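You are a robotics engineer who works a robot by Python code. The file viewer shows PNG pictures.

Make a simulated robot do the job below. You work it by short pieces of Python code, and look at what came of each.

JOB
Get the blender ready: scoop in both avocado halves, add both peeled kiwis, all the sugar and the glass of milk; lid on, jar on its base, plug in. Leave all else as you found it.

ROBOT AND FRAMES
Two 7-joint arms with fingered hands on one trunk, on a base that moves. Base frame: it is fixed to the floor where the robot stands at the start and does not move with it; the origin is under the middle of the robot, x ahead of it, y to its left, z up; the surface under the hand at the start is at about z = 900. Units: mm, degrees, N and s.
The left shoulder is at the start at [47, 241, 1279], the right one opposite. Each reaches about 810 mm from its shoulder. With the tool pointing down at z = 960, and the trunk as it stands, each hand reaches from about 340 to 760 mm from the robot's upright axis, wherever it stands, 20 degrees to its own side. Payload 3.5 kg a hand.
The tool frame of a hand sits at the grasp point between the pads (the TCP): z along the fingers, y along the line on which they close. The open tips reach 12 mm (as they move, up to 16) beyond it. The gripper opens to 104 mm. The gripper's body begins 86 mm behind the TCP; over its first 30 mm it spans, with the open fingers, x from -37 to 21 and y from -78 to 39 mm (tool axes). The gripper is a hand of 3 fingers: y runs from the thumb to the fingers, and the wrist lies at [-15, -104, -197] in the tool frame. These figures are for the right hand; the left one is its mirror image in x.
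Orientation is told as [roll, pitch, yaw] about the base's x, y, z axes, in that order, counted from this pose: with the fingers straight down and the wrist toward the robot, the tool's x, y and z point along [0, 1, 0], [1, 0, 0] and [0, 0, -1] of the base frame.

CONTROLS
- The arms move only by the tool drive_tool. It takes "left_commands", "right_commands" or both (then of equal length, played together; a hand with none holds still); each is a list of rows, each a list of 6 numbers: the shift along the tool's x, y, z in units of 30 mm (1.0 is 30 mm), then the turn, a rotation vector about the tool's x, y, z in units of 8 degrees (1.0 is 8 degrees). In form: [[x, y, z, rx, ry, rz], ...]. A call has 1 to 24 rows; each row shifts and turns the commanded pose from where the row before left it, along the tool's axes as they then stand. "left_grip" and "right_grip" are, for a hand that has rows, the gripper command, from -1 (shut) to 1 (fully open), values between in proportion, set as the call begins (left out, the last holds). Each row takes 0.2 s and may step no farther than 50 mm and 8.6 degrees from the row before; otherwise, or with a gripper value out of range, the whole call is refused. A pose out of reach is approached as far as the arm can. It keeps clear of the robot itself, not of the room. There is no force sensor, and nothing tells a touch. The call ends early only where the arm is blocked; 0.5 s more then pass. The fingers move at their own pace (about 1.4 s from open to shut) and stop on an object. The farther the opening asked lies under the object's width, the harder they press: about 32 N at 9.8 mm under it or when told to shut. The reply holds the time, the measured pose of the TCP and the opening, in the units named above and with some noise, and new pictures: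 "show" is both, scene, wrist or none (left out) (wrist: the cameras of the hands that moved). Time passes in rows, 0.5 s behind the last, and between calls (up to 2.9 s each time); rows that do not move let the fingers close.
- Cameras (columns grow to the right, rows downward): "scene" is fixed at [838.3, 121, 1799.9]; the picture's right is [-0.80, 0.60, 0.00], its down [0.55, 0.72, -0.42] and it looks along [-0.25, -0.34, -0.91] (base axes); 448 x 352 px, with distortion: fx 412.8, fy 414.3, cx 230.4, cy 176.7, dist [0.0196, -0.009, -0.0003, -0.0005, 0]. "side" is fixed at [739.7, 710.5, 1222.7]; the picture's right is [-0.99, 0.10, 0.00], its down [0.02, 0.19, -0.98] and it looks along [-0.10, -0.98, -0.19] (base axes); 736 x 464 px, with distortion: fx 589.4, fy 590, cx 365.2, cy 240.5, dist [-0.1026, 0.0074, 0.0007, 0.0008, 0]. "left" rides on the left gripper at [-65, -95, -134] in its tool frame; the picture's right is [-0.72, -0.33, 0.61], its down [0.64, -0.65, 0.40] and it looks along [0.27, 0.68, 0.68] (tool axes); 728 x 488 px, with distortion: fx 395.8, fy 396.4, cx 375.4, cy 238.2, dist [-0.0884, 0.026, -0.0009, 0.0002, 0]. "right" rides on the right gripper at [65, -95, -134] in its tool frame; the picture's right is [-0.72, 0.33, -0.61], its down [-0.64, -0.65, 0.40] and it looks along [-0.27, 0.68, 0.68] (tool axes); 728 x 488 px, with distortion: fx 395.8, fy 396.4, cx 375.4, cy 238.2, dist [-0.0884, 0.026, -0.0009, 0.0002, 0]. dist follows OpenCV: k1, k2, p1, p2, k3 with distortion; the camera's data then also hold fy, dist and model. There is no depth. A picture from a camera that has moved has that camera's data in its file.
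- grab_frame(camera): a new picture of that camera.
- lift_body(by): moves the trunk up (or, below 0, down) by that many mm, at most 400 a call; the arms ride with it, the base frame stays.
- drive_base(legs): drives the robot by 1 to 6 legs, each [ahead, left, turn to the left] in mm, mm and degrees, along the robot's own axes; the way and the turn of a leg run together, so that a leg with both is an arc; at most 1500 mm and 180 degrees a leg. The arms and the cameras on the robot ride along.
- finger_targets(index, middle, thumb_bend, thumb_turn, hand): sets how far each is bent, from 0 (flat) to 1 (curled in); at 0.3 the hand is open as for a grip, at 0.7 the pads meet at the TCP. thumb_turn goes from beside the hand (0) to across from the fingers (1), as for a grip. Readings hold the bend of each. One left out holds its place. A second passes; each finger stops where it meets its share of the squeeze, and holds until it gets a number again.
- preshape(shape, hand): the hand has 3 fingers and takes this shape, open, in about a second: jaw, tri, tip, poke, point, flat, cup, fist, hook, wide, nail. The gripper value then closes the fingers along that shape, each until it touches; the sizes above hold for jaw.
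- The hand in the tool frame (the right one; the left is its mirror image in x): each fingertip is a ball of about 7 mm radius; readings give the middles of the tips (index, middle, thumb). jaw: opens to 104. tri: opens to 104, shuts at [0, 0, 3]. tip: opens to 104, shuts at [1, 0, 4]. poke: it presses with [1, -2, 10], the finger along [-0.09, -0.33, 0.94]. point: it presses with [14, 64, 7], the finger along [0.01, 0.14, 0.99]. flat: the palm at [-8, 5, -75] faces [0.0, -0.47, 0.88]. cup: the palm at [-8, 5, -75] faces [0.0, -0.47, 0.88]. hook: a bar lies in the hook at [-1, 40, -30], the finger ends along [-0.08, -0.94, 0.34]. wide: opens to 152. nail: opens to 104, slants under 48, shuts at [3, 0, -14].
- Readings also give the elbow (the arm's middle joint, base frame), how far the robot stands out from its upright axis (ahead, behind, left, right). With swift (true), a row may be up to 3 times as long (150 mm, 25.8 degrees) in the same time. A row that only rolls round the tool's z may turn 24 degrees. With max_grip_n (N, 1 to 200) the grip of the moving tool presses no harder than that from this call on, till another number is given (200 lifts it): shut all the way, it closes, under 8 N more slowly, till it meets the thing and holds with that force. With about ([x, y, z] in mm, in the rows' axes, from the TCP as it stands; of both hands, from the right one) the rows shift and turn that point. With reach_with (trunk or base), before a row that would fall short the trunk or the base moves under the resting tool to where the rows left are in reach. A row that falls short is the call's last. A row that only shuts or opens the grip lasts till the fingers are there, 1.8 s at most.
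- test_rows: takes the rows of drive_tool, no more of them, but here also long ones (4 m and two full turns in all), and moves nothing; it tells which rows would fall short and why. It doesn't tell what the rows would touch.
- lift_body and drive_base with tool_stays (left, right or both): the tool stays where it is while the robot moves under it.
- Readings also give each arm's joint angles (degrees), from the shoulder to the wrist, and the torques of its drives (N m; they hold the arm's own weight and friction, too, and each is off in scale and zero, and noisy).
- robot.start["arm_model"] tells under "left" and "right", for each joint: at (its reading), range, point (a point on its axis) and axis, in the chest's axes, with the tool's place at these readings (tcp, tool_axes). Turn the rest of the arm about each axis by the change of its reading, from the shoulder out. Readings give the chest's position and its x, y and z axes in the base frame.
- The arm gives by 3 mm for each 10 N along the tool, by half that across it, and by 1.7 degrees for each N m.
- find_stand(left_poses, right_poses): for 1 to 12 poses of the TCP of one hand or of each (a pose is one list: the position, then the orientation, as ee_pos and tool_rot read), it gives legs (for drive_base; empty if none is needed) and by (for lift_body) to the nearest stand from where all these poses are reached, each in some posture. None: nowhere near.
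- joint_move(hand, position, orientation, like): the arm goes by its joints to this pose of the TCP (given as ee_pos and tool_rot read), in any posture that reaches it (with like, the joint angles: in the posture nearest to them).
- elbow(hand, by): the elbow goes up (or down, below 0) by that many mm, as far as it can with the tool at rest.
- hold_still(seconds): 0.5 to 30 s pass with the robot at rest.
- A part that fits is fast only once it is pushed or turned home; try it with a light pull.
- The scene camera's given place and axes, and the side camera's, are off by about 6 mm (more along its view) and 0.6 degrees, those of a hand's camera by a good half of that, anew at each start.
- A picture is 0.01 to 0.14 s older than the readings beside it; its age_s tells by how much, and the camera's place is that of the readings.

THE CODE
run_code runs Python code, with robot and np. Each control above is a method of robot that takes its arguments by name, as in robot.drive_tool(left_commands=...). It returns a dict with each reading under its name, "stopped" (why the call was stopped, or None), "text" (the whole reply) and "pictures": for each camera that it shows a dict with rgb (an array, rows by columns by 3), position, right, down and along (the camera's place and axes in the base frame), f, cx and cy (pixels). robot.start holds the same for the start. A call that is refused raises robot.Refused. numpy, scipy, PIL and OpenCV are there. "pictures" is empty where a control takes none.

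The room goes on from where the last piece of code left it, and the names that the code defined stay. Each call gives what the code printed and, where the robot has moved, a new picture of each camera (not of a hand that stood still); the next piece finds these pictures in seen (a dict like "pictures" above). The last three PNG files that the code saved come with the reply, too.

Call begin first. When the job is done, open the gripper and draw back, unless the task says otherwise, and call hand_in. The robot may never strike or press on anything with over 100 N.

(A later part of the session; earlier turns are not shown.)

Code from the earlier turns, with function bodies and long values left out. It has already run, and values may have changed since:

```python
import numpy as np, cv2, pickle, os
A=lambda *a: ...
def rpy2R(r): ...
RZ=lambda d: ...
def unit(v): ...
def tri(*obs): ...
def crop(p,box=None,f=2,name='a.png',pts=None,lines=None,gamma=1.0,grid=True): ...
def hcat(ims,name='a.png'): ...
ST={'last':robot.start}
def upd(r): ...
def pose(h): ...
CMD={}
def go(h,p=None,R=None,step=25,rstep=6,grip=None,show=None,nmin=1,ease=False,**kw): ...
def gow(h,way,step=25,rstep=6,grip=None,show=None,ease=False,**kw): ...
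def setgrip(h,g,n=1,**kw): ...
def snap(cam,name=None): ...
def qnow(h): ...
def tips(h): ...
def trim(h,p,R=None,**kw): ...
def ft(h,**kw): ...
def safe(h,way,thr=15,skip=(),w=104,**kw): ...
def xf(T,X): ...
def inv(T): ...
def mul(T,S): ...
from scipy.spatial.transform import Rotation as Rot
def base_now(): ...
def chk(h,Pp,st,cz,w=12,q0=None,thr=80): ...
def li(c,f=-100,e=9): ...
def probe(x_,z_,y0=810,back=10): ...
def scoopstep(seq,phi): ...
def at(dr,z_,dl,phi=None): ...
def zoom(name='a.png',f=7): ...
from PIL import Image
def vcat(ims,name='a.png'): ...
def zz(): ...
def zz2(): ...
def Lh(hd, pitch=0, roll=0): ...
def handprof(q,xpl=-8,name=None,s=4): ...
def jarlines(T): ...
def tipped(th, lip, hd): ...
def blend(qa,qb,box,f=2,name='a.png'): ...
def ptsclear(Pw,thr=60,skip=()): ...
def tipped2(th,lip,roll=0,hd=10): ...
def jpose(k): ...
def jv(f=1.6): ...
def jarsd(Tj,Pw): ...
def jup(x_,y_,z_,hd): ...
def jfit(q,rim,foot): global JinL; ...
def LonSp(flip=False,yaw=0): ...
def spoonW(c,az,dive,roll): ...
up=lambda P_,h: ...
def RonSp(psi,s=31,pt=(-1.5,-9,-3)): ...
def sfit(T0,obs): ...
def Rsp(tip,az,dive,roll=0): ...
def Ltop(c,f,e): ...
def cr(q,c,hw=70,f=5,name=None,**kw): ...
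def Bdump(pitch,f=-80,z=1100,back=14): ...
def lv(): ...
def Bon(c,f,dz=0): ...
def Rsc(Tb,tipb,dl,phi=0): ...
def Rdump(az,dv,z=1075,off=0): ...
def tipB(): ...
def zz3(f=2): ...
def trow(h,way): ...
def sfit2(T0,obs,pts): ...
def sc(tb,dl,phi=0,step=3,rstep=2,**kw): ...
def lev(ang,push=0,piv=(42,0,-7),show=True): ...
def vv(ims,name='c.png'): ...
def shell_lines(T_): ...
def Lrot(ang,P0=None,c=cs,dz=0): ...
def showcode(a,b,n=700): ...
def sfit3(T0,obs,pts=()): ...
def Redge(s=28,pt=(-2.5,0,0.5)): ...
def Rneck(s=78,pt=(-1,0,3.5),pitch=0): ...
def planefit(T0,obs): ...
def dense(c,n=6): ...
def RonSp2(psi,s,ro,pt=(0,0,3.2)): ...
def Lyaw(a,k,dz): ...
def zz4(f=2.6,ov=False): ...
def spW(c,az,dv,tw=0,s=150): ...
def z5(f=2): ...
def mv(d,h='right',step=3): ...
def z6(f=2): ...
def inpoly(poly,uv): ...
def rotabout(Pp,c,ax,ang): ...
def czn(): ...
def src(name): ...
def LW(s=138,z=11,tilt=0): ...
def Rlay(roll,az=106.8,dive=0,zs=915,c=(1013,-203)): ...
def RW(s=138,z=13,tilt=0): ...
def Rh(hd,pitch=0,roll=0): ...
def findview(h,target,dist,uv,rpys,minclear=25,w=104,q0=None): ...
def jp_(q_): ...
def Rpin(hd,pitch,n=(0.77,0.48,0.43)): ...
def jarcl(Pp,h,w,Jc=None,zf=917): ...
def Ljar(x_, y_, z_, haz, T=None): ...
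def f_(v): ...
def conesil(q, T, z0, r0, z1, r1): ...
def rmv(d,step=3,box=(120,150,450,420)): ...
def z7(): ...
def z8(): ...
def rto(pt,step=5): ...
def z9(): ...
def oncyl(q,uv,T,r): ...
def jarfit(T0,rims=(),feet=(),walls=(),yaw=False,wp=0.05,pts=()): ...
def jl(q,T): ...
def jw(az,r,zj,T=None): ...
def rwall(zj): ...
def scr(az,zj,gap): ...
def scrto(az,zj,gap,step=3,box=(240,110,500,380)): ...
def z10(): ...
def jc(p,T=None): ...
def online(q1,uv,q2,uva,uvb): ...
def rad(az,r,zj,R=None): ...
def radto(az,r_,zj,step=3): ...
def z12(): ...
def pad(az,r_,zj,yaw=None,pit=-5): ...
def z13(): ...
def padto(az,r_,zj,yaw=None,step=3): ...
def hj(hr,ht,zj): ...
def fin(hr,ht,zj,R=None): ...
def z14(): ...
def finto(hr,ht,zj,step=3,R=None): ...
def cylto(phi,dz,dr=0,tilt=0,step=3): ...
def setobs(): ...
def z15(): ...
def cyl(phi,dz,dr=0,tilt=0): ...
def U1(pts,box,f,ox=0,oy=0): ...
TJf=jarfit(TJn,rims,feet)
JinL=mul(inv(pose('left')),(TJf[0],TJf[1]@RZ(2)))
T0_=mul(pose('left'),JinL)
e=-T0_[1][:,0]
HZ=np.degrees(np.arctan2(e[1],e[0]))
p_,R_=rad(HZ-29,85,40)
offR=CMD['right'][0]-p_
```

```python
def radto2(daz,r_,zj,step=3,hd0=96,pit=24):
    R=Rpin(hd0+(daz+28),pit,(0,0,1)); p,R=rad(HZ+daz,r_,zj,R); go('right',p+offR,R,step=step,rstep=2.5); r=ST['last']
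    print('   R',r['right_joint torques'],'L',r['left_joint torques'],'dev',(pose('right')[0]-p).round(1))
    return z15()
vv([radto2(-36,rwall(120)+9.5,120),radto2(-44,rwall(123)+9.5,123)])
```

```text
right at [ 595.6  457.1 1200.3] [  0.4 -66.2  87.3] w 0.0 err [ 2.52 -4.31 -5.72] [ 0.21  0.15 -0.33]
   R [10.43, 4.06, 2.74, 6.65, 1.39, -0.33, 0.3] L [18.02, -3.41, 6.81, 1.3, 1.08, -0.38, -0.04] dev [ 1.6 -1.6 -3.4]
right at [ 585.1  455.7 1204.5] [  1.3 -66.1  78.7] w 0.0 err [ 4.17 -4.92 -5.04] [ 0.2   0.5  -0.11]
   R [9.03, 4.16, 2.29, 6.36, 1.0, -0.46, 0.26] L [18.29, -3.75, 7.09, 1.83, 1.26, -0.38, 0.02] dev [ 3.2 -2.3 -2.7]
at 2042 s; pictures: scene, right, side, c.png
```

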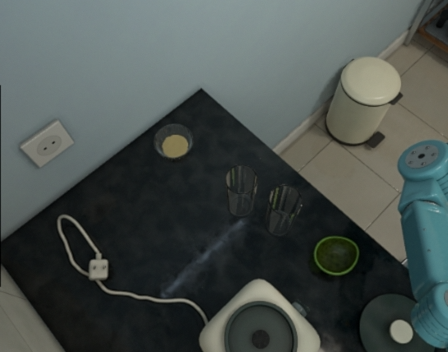

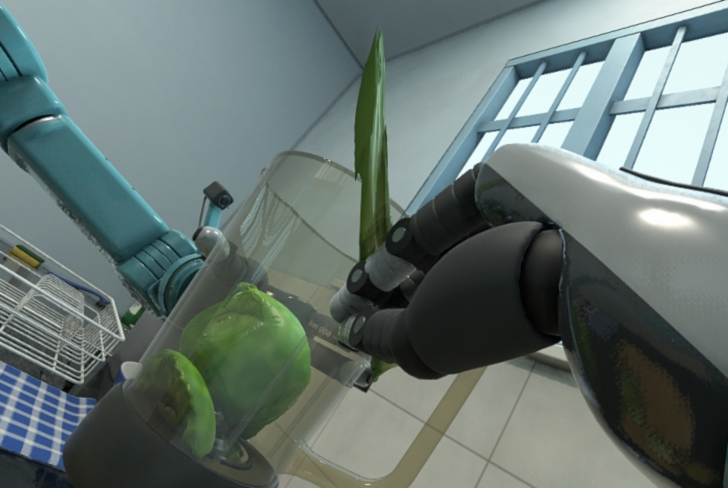

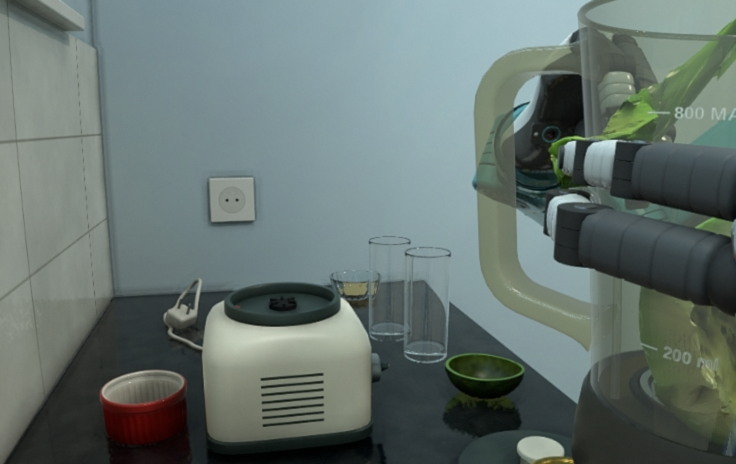

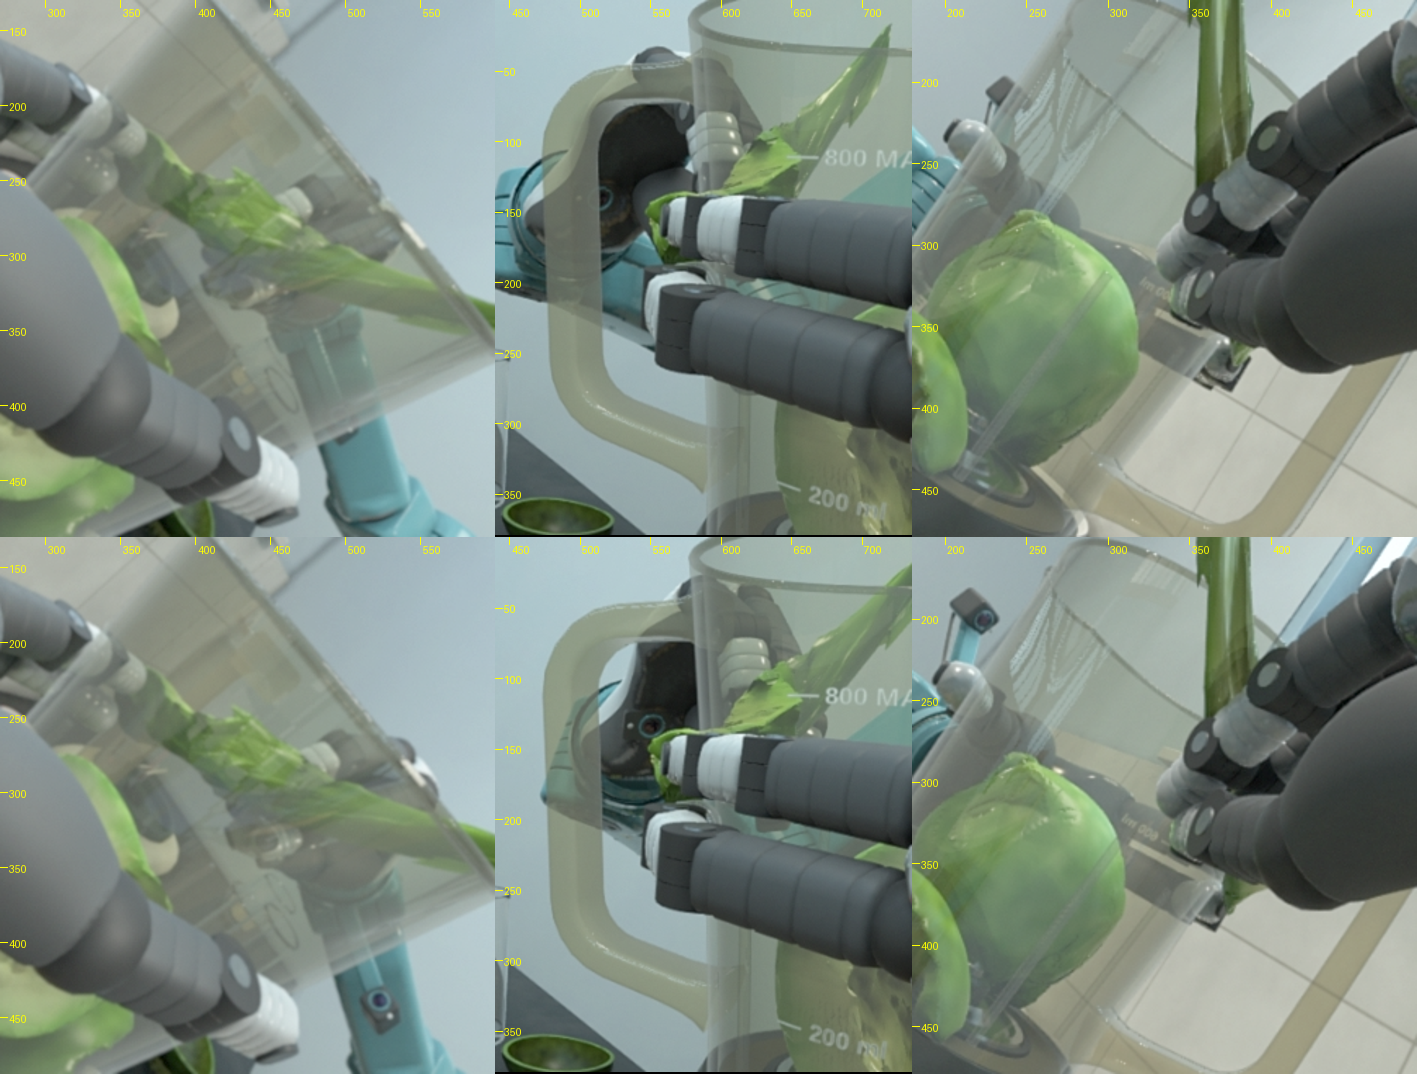

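```python
_=radto2(-36,rwall(120)+12,118); _=radto2(-27,rwall(118)+13,116)
vv([radto2(-25,rwall(120)+11,120),radto2(-25,rwall(130)+11,130)])
```

```text
right at [ 593.1  455.  1200.1] [  0.7 -66.5  87. ] w 0.0 err [ 2.15 -4.8  -4.6 ] [ 0.51  0.26 -0.36]
   R [10.96, 4.13, 2.32, 4.55, 0.83, 0.22, 0.07] L [18.58, -3.4, 7.24, 3.51, 1.28, 0.61, -0.01] dev [ 1.2 -2.1 -2.3]
right at [ 607.2  456.7 1198.2] [  0.8 -66.4  96. ] w 0.0 err [ 1.66 -4.33 -4.28] [ 0.36  0.37 -0.27]
   R [12.63, 3.46, 2.65, 4.18, 0.99, 0.63, 0.06] L [17.83, -3.79, 7.07, 3.51, 1.13, 0.9, -0.03] dev [ 0.7 -1.7 -2. ]
right at [ 610.6  458.5 1201.3] [  0.3 -66.   98.6] w 0.0 err [ 2.92 -4.96 -5.46] [-0.02  0.12 -0.13]
   R [13.01, 3.08, 2.74, 4.82, 1.11, 0.91, 0.04] L [17.1, -3.78, 6.36, 3.82, 0.9, 0.99, -0.1] dev [ 2.  -2.3 -3.2]
right at [ 611.2  457.8 1213. ] [  0.1 -66.1  98.7] w 0.0 err [ 2.83 -4.57 -4.46] [ 0.09  0.06 -0.21]
   R [13.51, 3.26, 2.93, 4.45, 1.17, 0.78, 0.1] L [17.01, -4.4, 6.51, 3.24, 0.82, 0.85, -0.11] dev [ 1.9 -1.9 -2.2]
at 2046 s; pictures: scene, right, side, c.png
```

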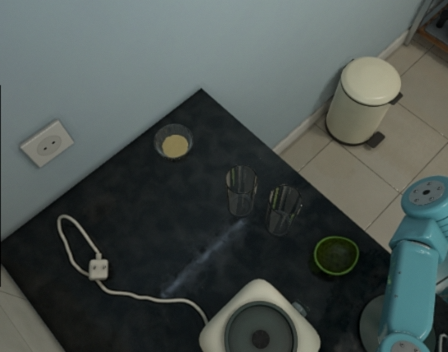

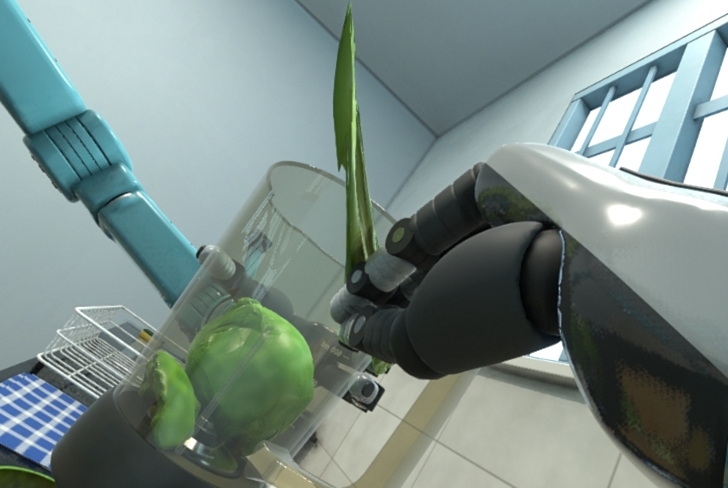

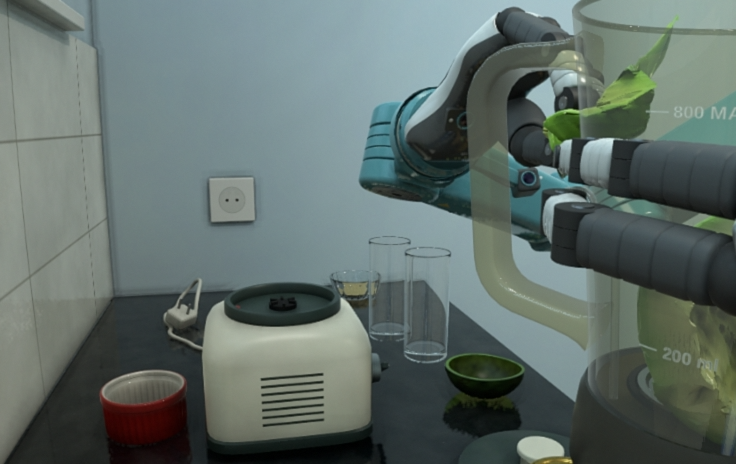

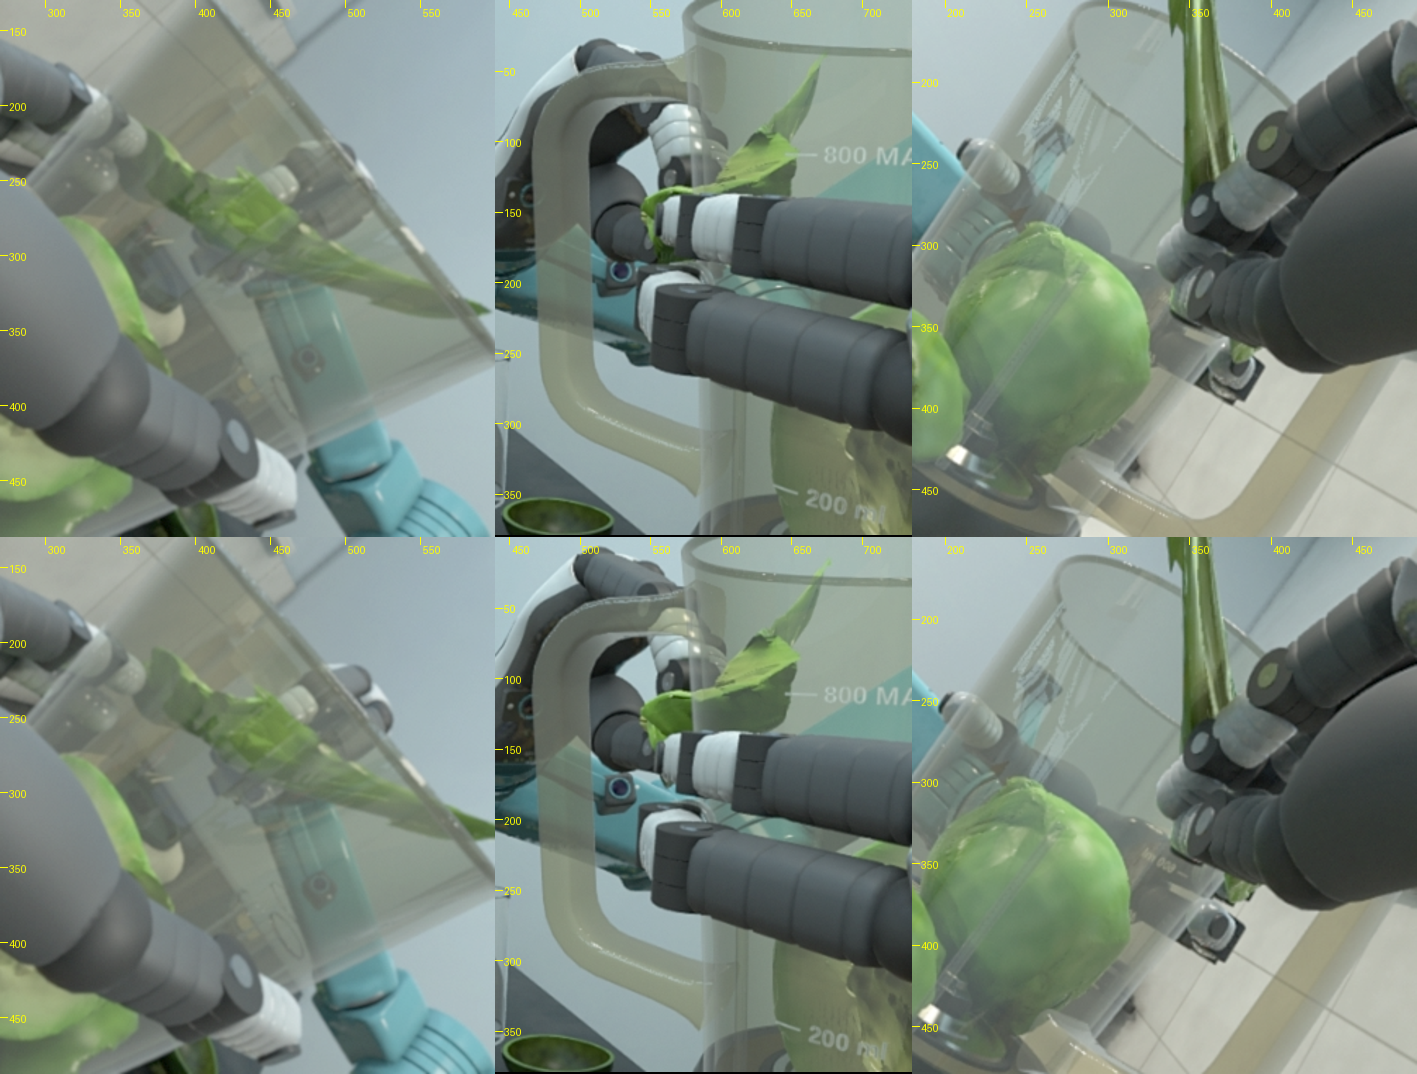

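```python
def z16():
    a=crop(snap('left'),(330,130,630,400),2,None,gamma=.7); b=crop(snap('side'),(470,0,736,220),2.45,None,gamma=.8); c_=crop(snap('right'),(260,170,470,440),2,None,gamma=.7)
    im=Image.new('RGB',(a.width+b.width+c_.width,a.height)); im.paste(a,(0,0)); im.paste(b,(a.width,0)); im.paste(c_,(a.width+b.width,0)); return im
z15=z16
vv([radto2(-25,rwall(z_)+11,z_) for z_ in (138,146)])
```

```text
right at [ 610.6  457.3 1220.4] [  0.3 -65.9  98.5] w 0.0 err [ 2.53 -3.83 -5.17] [-0.12  0.11 -0.23]
   R [13.34, 3.38, 3.09, 4.65, 1.06, 0.82, 0.08] L [16.72, -4.03, 6.41, 3.41, 0.84, 0.86, -0.13] dev [ 1.6 -1.2 -2.9]
right at [ 609.5  455.2 1228.6] [  0.3 -65.9  98.5] w 0.0 err [ 1.6  -4.8  -5.13] [-0.12  0.11 -0.23]
   R [12.93, 3.46, 3.81, 4.68, 1.29, 0.84, 0.05] L [16.9, -3.92, 6.41, 2.81, 0.65, 0.74, -0.19] dev [ 0.6 -2.1 -2.8]
at 2048 s; pictures: scene, right, side, c.png
```

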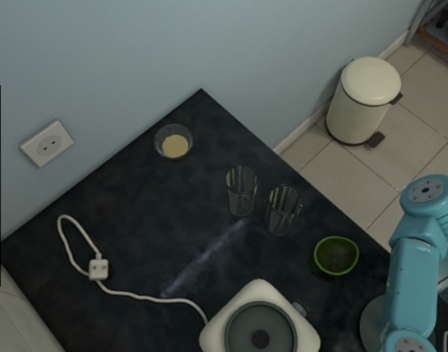

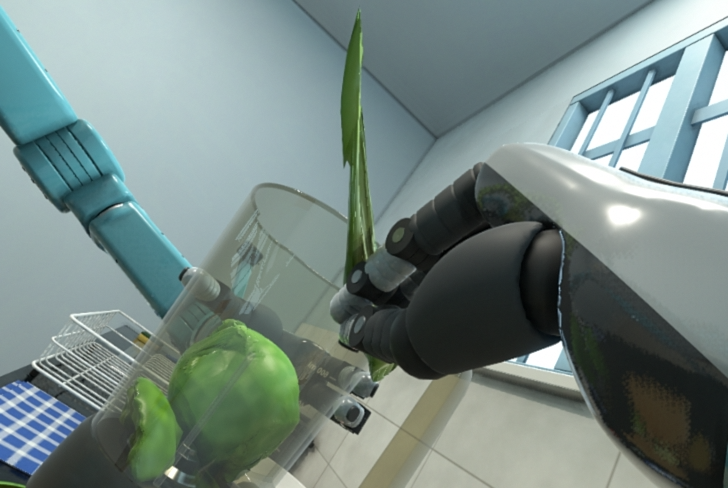

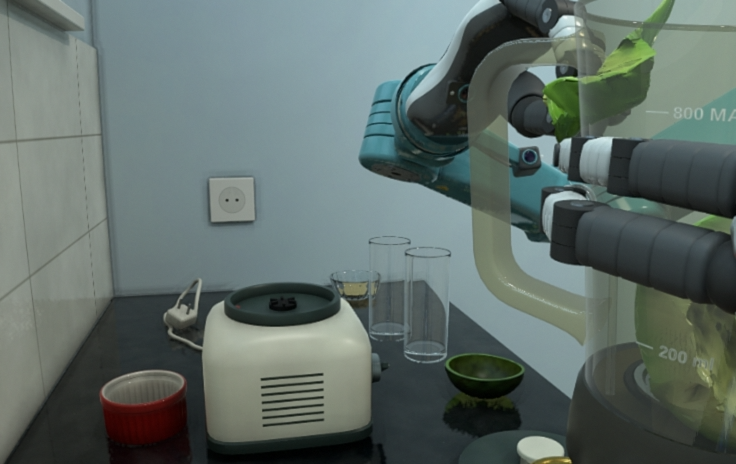

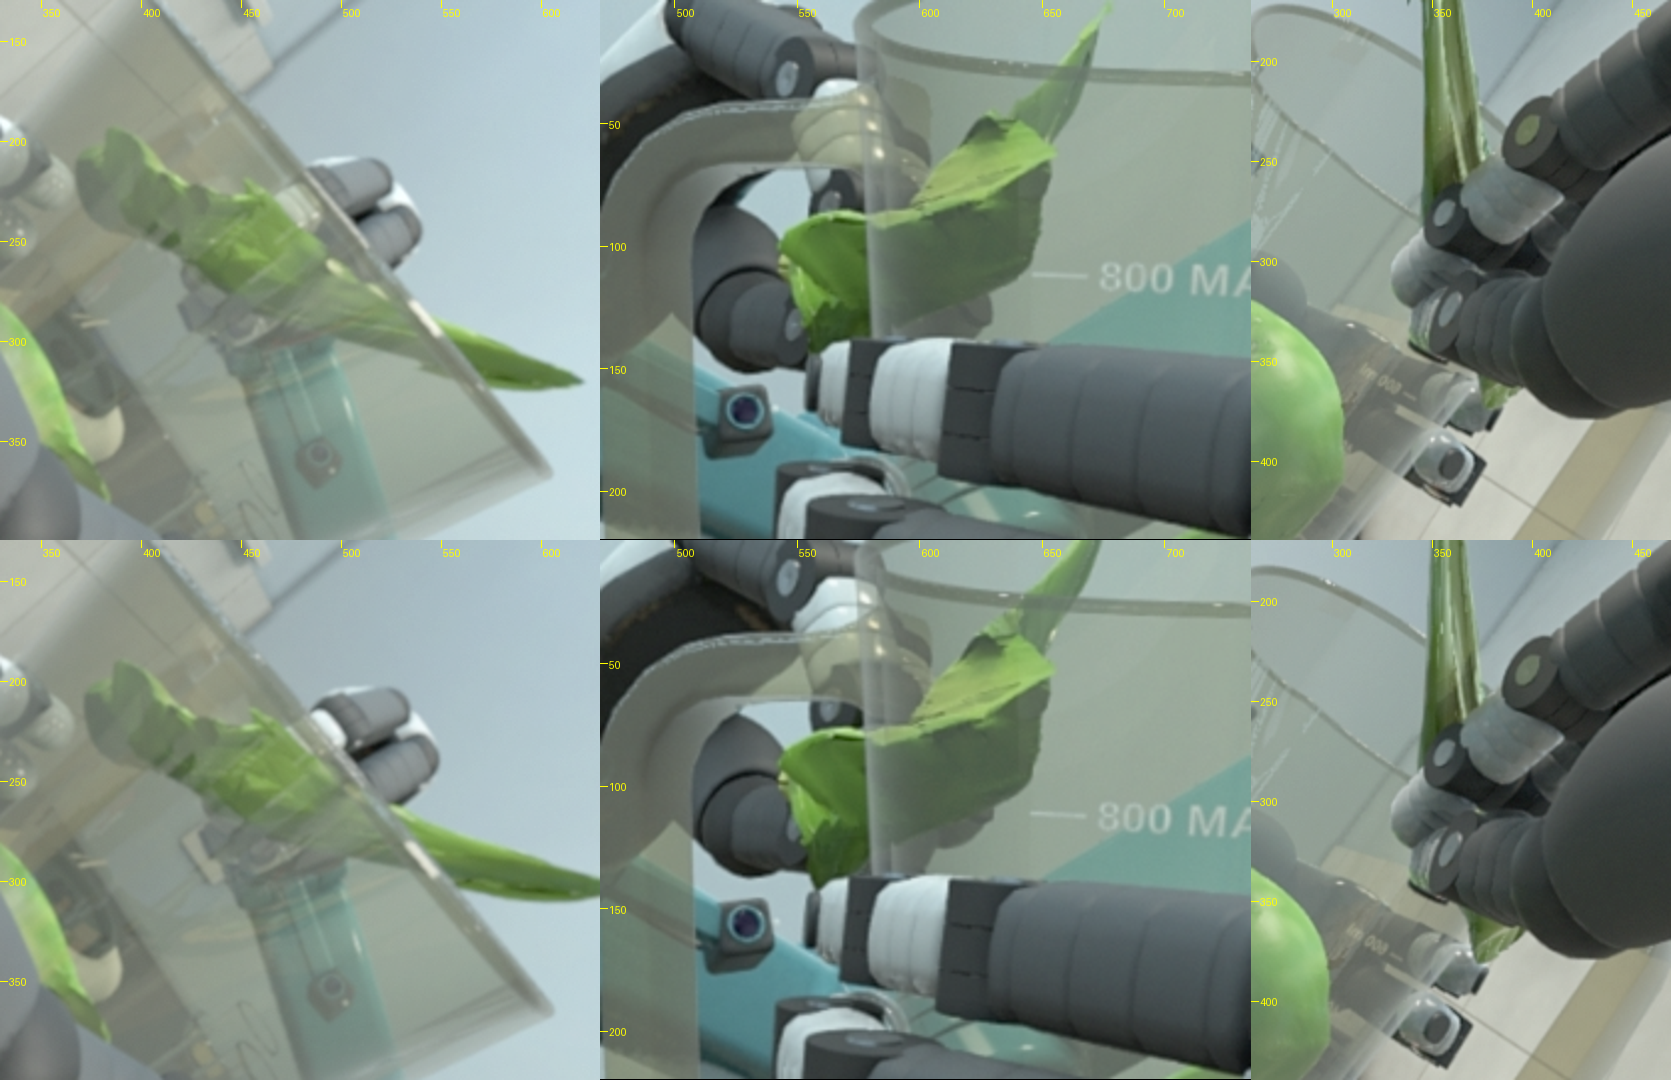

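```python
_=radto2(-25,rwall(140)+22,142,4); _=radto2(-26,115,135,8)
gow('right',[(A(665,390,1230),Rpin(92,40,(0,0,1))),(A(680,410,1320),rpy2R([0,0,75]))],step=14)
Pl=Ljar(591,545,1060,-28); gow('left',[Pl],step=5,rstep=2); setobs()
gow('right',[(A(651,496,1330),rpy2R([-30,20,90]))],step=15)
b1=snap('right')
gow('right',[(A(660,545,1325),rpy2R([-22,36,112]))],step=15)
b3=snap('right'); c_=snap('side'); a=snap('left')
TJn=mul(pose('left'),JinL)
hcat([crop(b1,(70,0,370,310),3,None,gamma=.7,lines=jarlines(TJn)[:2]),crop(b3,(110,0,410,310),3,None,gamma=.7,lines=jarlines(TJn)[:2])],'c.png')
```

```text
right at [ 612.4  446.1 1223.9] [  0.1 -66.1  98.7] w 0.0 err [ 2.5  -3.53 -5.15] [ 0.09  0.06 -0.21]
   R [12.64, 4.93, 3.28, 3.74, 1.21, 0.51, 0.1] L [18.47, -1.52, 6.77, 1.93, 1.15, 0.74, -0.01] dev [ 1.5 -0.9 -2.9]
right at [ 621.9  411.9 1213.4] [  0.3 -66.2  97.4] w 0.0 err [ 2.5  -2.58 -4.39] [ 0.18  0.15 -0.33]
   R [11.21, 5.9, 3.29, 3.78, 0.79, 0.37, 0.1] L [18.95, -0.96, 8.42, 1.91, 1.8, 0.68, 0.1] dev [ 1.5  0.1 -2.1]
right at [ 682.5  406.2 1314.5] [ 0.3 -0.1 74.6] w 0.0 err [ 2.5 -3.8 -5.5] [ 0.18  0.26 -0.4 ]
left at [ 592.   555.9 1175.6] [-98.1   0.1   1.1] w 98.2 err [-0.    2.58  0.51] [ 0.13 -0.05  0.22]
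right at [ 652.7  492.7 1327.3] [-29.7  19.9  90.2] w 0.0 err [ 1.7 -3.3 -2.7] [0.1  0.28 0.1 ]
right at [ 662.6  540.4 1322. ] [-22.   35.7 111.9] w 0.0 err [ 2.6 -4.6 -3. ] [ 0.28  0.11 -0.1 ]
at 2060 s; pictures: scene, right, left, side, c.png
```

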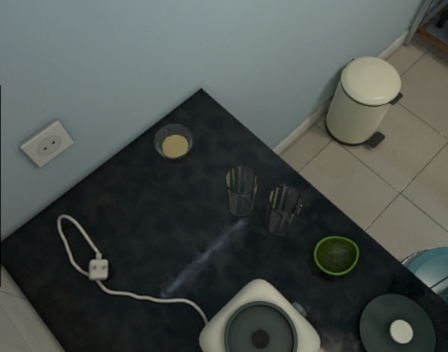

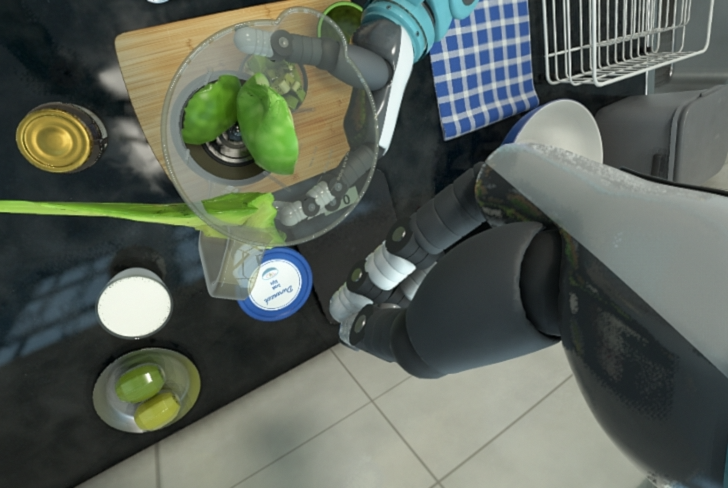

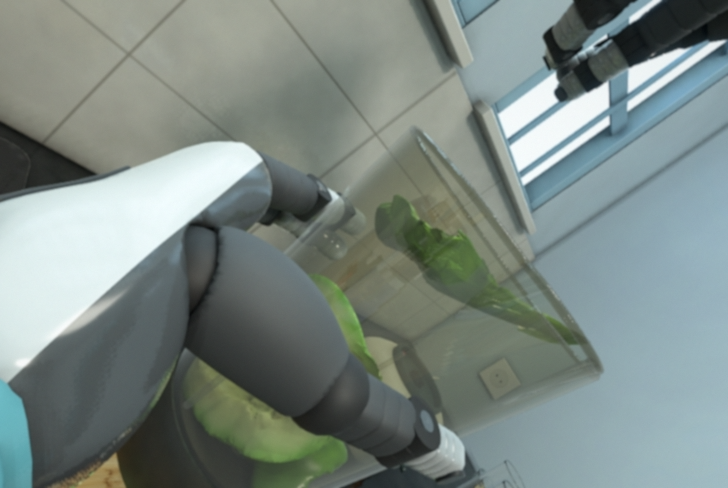

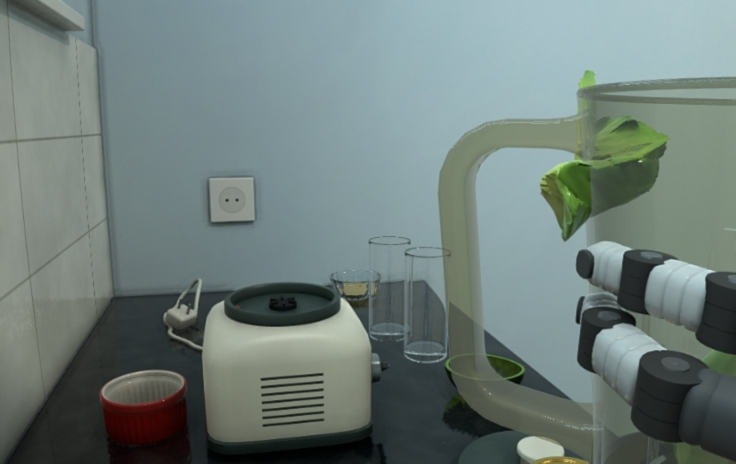

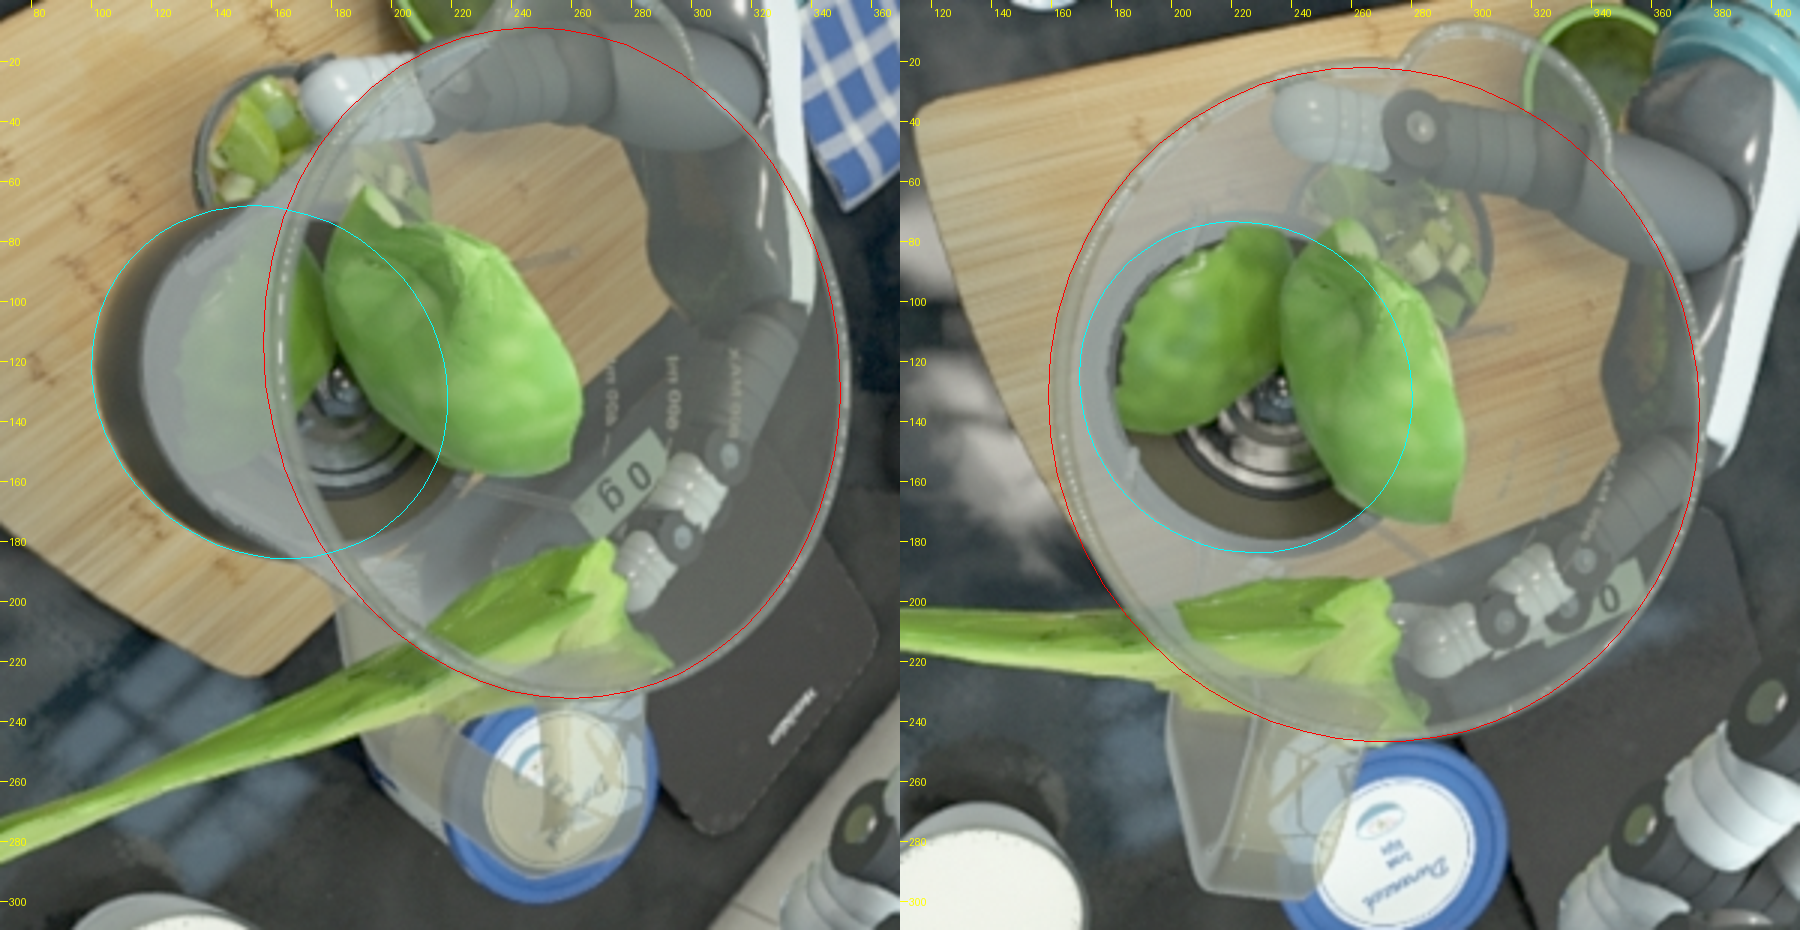

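```python
TJn=mul(pose('left'),JinL)
TJf=(TJn[0],Rot.from_rotvec(np.radians(0.6)*unit(A(-1.7,0.6,0))).as_matrix()@TJn[1]); JinL=mul(inv(pose('left')),TJf)
for nm,u1,u2 in [('inner corner',(270,179),(270,192)),('far tip',(294,221),(285,241))]:
    p_,res=tri((b1,u1),(b3,u2)); print(nm,p_.round(),np.round(res,1),(xf(inv(TJf),p_)[0]*A(-1,-1,1)).round())
for t in tips('left')[:2]: print((xf(inv(TJf),t)[0]*A(-1,-1,1)).round())
gow('right',[(A(651,496,1335),rpy2R([-30,20,90]))],step=15)
safe('right',[(A(630,495,1320),[0,-5,90]),(A(620,500,1320),[0,-5,50])],thr=10,w=5,step=15)
setgrip('right',1,1,max_grip_n=200)
for i in range(2): r=ft('right',index=0.0,middle=0.6,thumb_bend=0.1,thumb_turn=0.0)
print(r['right_fingertips'],r['right_bend'],qnow('right').round())
MT=A(r['right_fingertips'][1]); Rf=rpy2R([0,5,45])
p_,R_=fin(72,42,215); print(chk('right',(p_,R_),base_now(),czn(),w=104,thr=-100),chk('right',fin(72,42,140),base_now(),czn(),w=104,thr=-100))
gow('right',[(p_+A(0,0,30),R_),(p_,R_)],step=10); trim('right',p_); offR=CMD['right'][0]-p_
vv([finto(70,42,165,6),finto(66,36,144,4)])
```

```text
inner corner [ 622.  538. 1220.] [0.7 0.7] [ 31.   4. 161.]
far tip [ 656.  540. 1217.] [1.5 1.5] [ 60.  23. 157.]
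[ 50.  35. 121.]
[ 50.  31. 103.]
right at [ 654.4  492.2 1330.9] [-29.6  19.9  90. ] w 0.0 err [ 3.4 -3.8 -4.1] [ 0.1   0.38 -0.14]
right at [ 623.1  495.8 1315.8] [ 0.4 -5.1 50.1] w 0.0 err [ 3.1 -4.2 -4.2] [0.33 0.24 0.14]
right at [ 623.5  496.  1315.6] [ 0.4 -5.1 50. ] w 97.6 err [ 3.5 -4.  -4.4] [0.33 0.24 0.04]
[[11.9, 97.2, -26.0], [-11.0, 20.4, 3.9], [99.0, -51.4, -58.2]] [0.0, 0.6, 0.24, 0.2] [ 98.  35. -58.  92.  77. -86.  24.]
([101, 21, -65, 70, 74, -89, 22], 0.0, {}) ([92, 25, -67, 78, 70, -83, 26], 0.0, {})
right at [ 655.9  542.1 1274.8] [ 0.1  4.9 44.9] w 164.2 err [ 1.85 -4.11 -5.5 ] [ 0.14 -0.   -0.11]
right at [ 654.5  546.3 1280.9] [ 0.2  4.9 44.9] w 164.6 err [ 2.31 -4.02 -4.9 ] [ 0.21  0.07 -0.12]
right at [ 653.6  546.2 1231. ] [ 0.2  4.9 44.9] w 164.5 err [ 3.4  -4.86 -4.8 ] [ 0.21  0.07 -0.12]
   R [15.26, -0.46, 4.47, 0.7, -0.11, 0.49, 0.04] L [17.74, -1.32, 8.85, 3.76, 0.98, 1.1, 0.08] tip hr,ht,zj [ 71.6  42.2 165.7] [-11.0, 20.4, 3.9]
right at [ 646.3  543.9 1211.9] [ 0.2  4.9 44.9] w 164.8 err [ 2.4  -3.4  -2.94] [ 0.21  0.07 -0.12]
   R [14.6, -0.29, 4.69, 0.86, -0.13, 0.55, 0.09] L [17.23, -1.45, 9.01, 3.63, 1.02, 1.14, 0.09] tip hr,ht,zj [ 66.3  36.8 146.6] [-11.0, 20.4, 3.9]
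at 2079 s; pictures: scene, right, side, c.png
```

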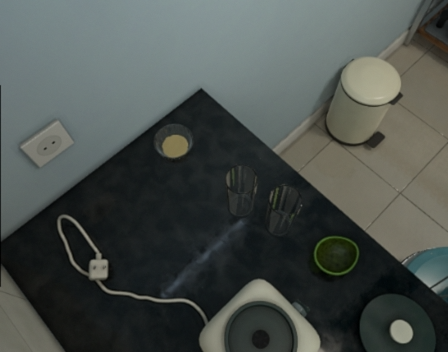

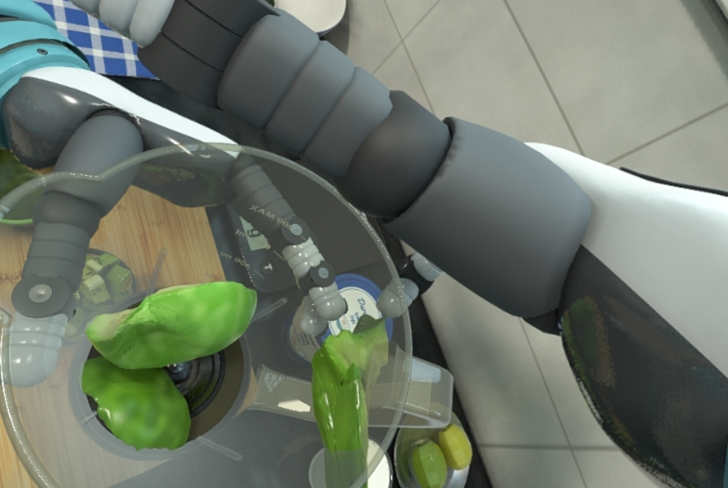

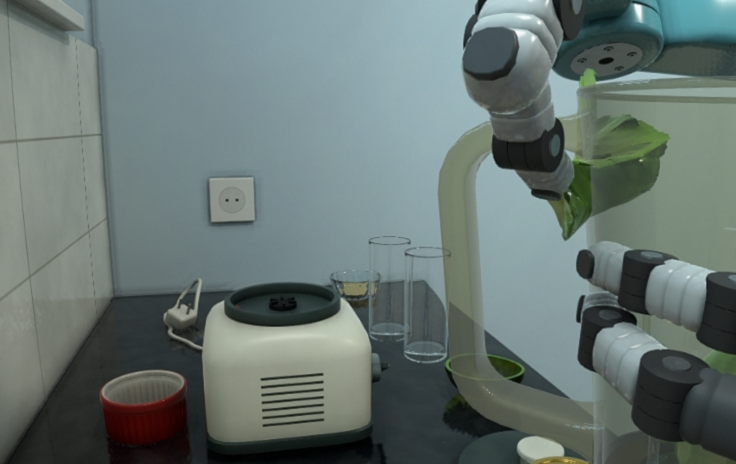

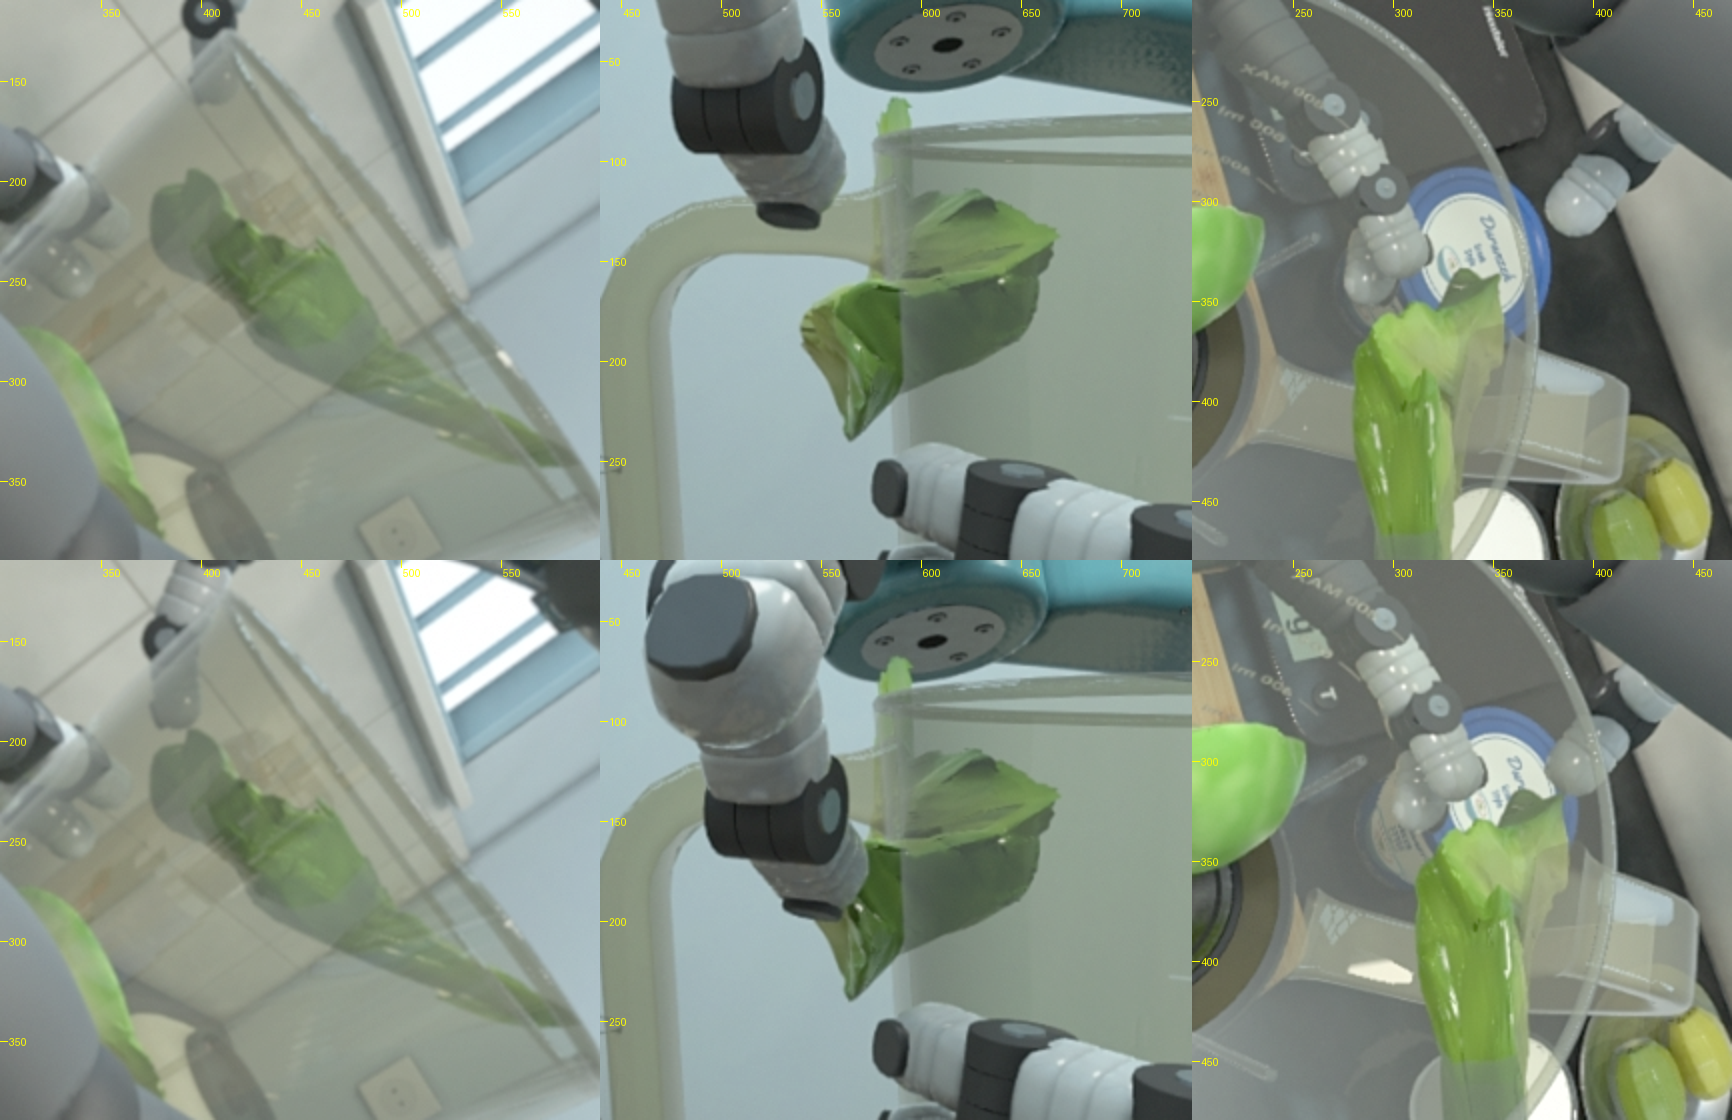

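```python
vv([finto(58,33,138),finto(61,23,138),finto(63,13,138)])
```

```text
right at [ 637.1  545.1 1204.4] [ 0.2  4.9 44.9] w 164.8 err [ 1.79 -3.36 -4.46] [ 0.21  0.07 -0.12]
   R [15.24, 0.05, 5.29, 0.66, -0.13, 0.44, 0.1] L [17.6, -1.14, 9.07, 3.69, 1.02, 1.13, 0.07] tip hr,ht,zj [ 57.5  33.6 139. ] [-11.0, 20.4, 3.9]
right at [ 635.9  535.1 1205.2] [ 0.2  4.8 45. ] w 165.2 err [ 2.51 -3.12 -3.72] [ 0.28 -0.   -0.02]
   R [14.11, 0.58, 4.87, 0.79, -0.06, 0.1, -0.05] L [18.42, -0.64, 9.21, 2.7, 1.23, 0.97, 0.16] tip hr,ht,zj [ 62.   25.6 139.9] [-11.7, 21.1, 3.9]
right at [ 633.7  524.4 1205.9] [ 0.2  4.8 45. ] w 165.5 err [ 3.67 -3.19 -2.94] [ 0.28 -0.   -0.02]
   R [13.55, 1.49, 4.47, 1.2, 0.09, -0.28, 0.09] L [18.37, 0.6, 9.81, 2.09, 1.36, 0.54, 0.2] tip hr,ht,zj [ 67.1  18.4 140.2] [-12.2, 22.4, 4.2]
at 2082 s; pictures: scene, right, side, c.png
```

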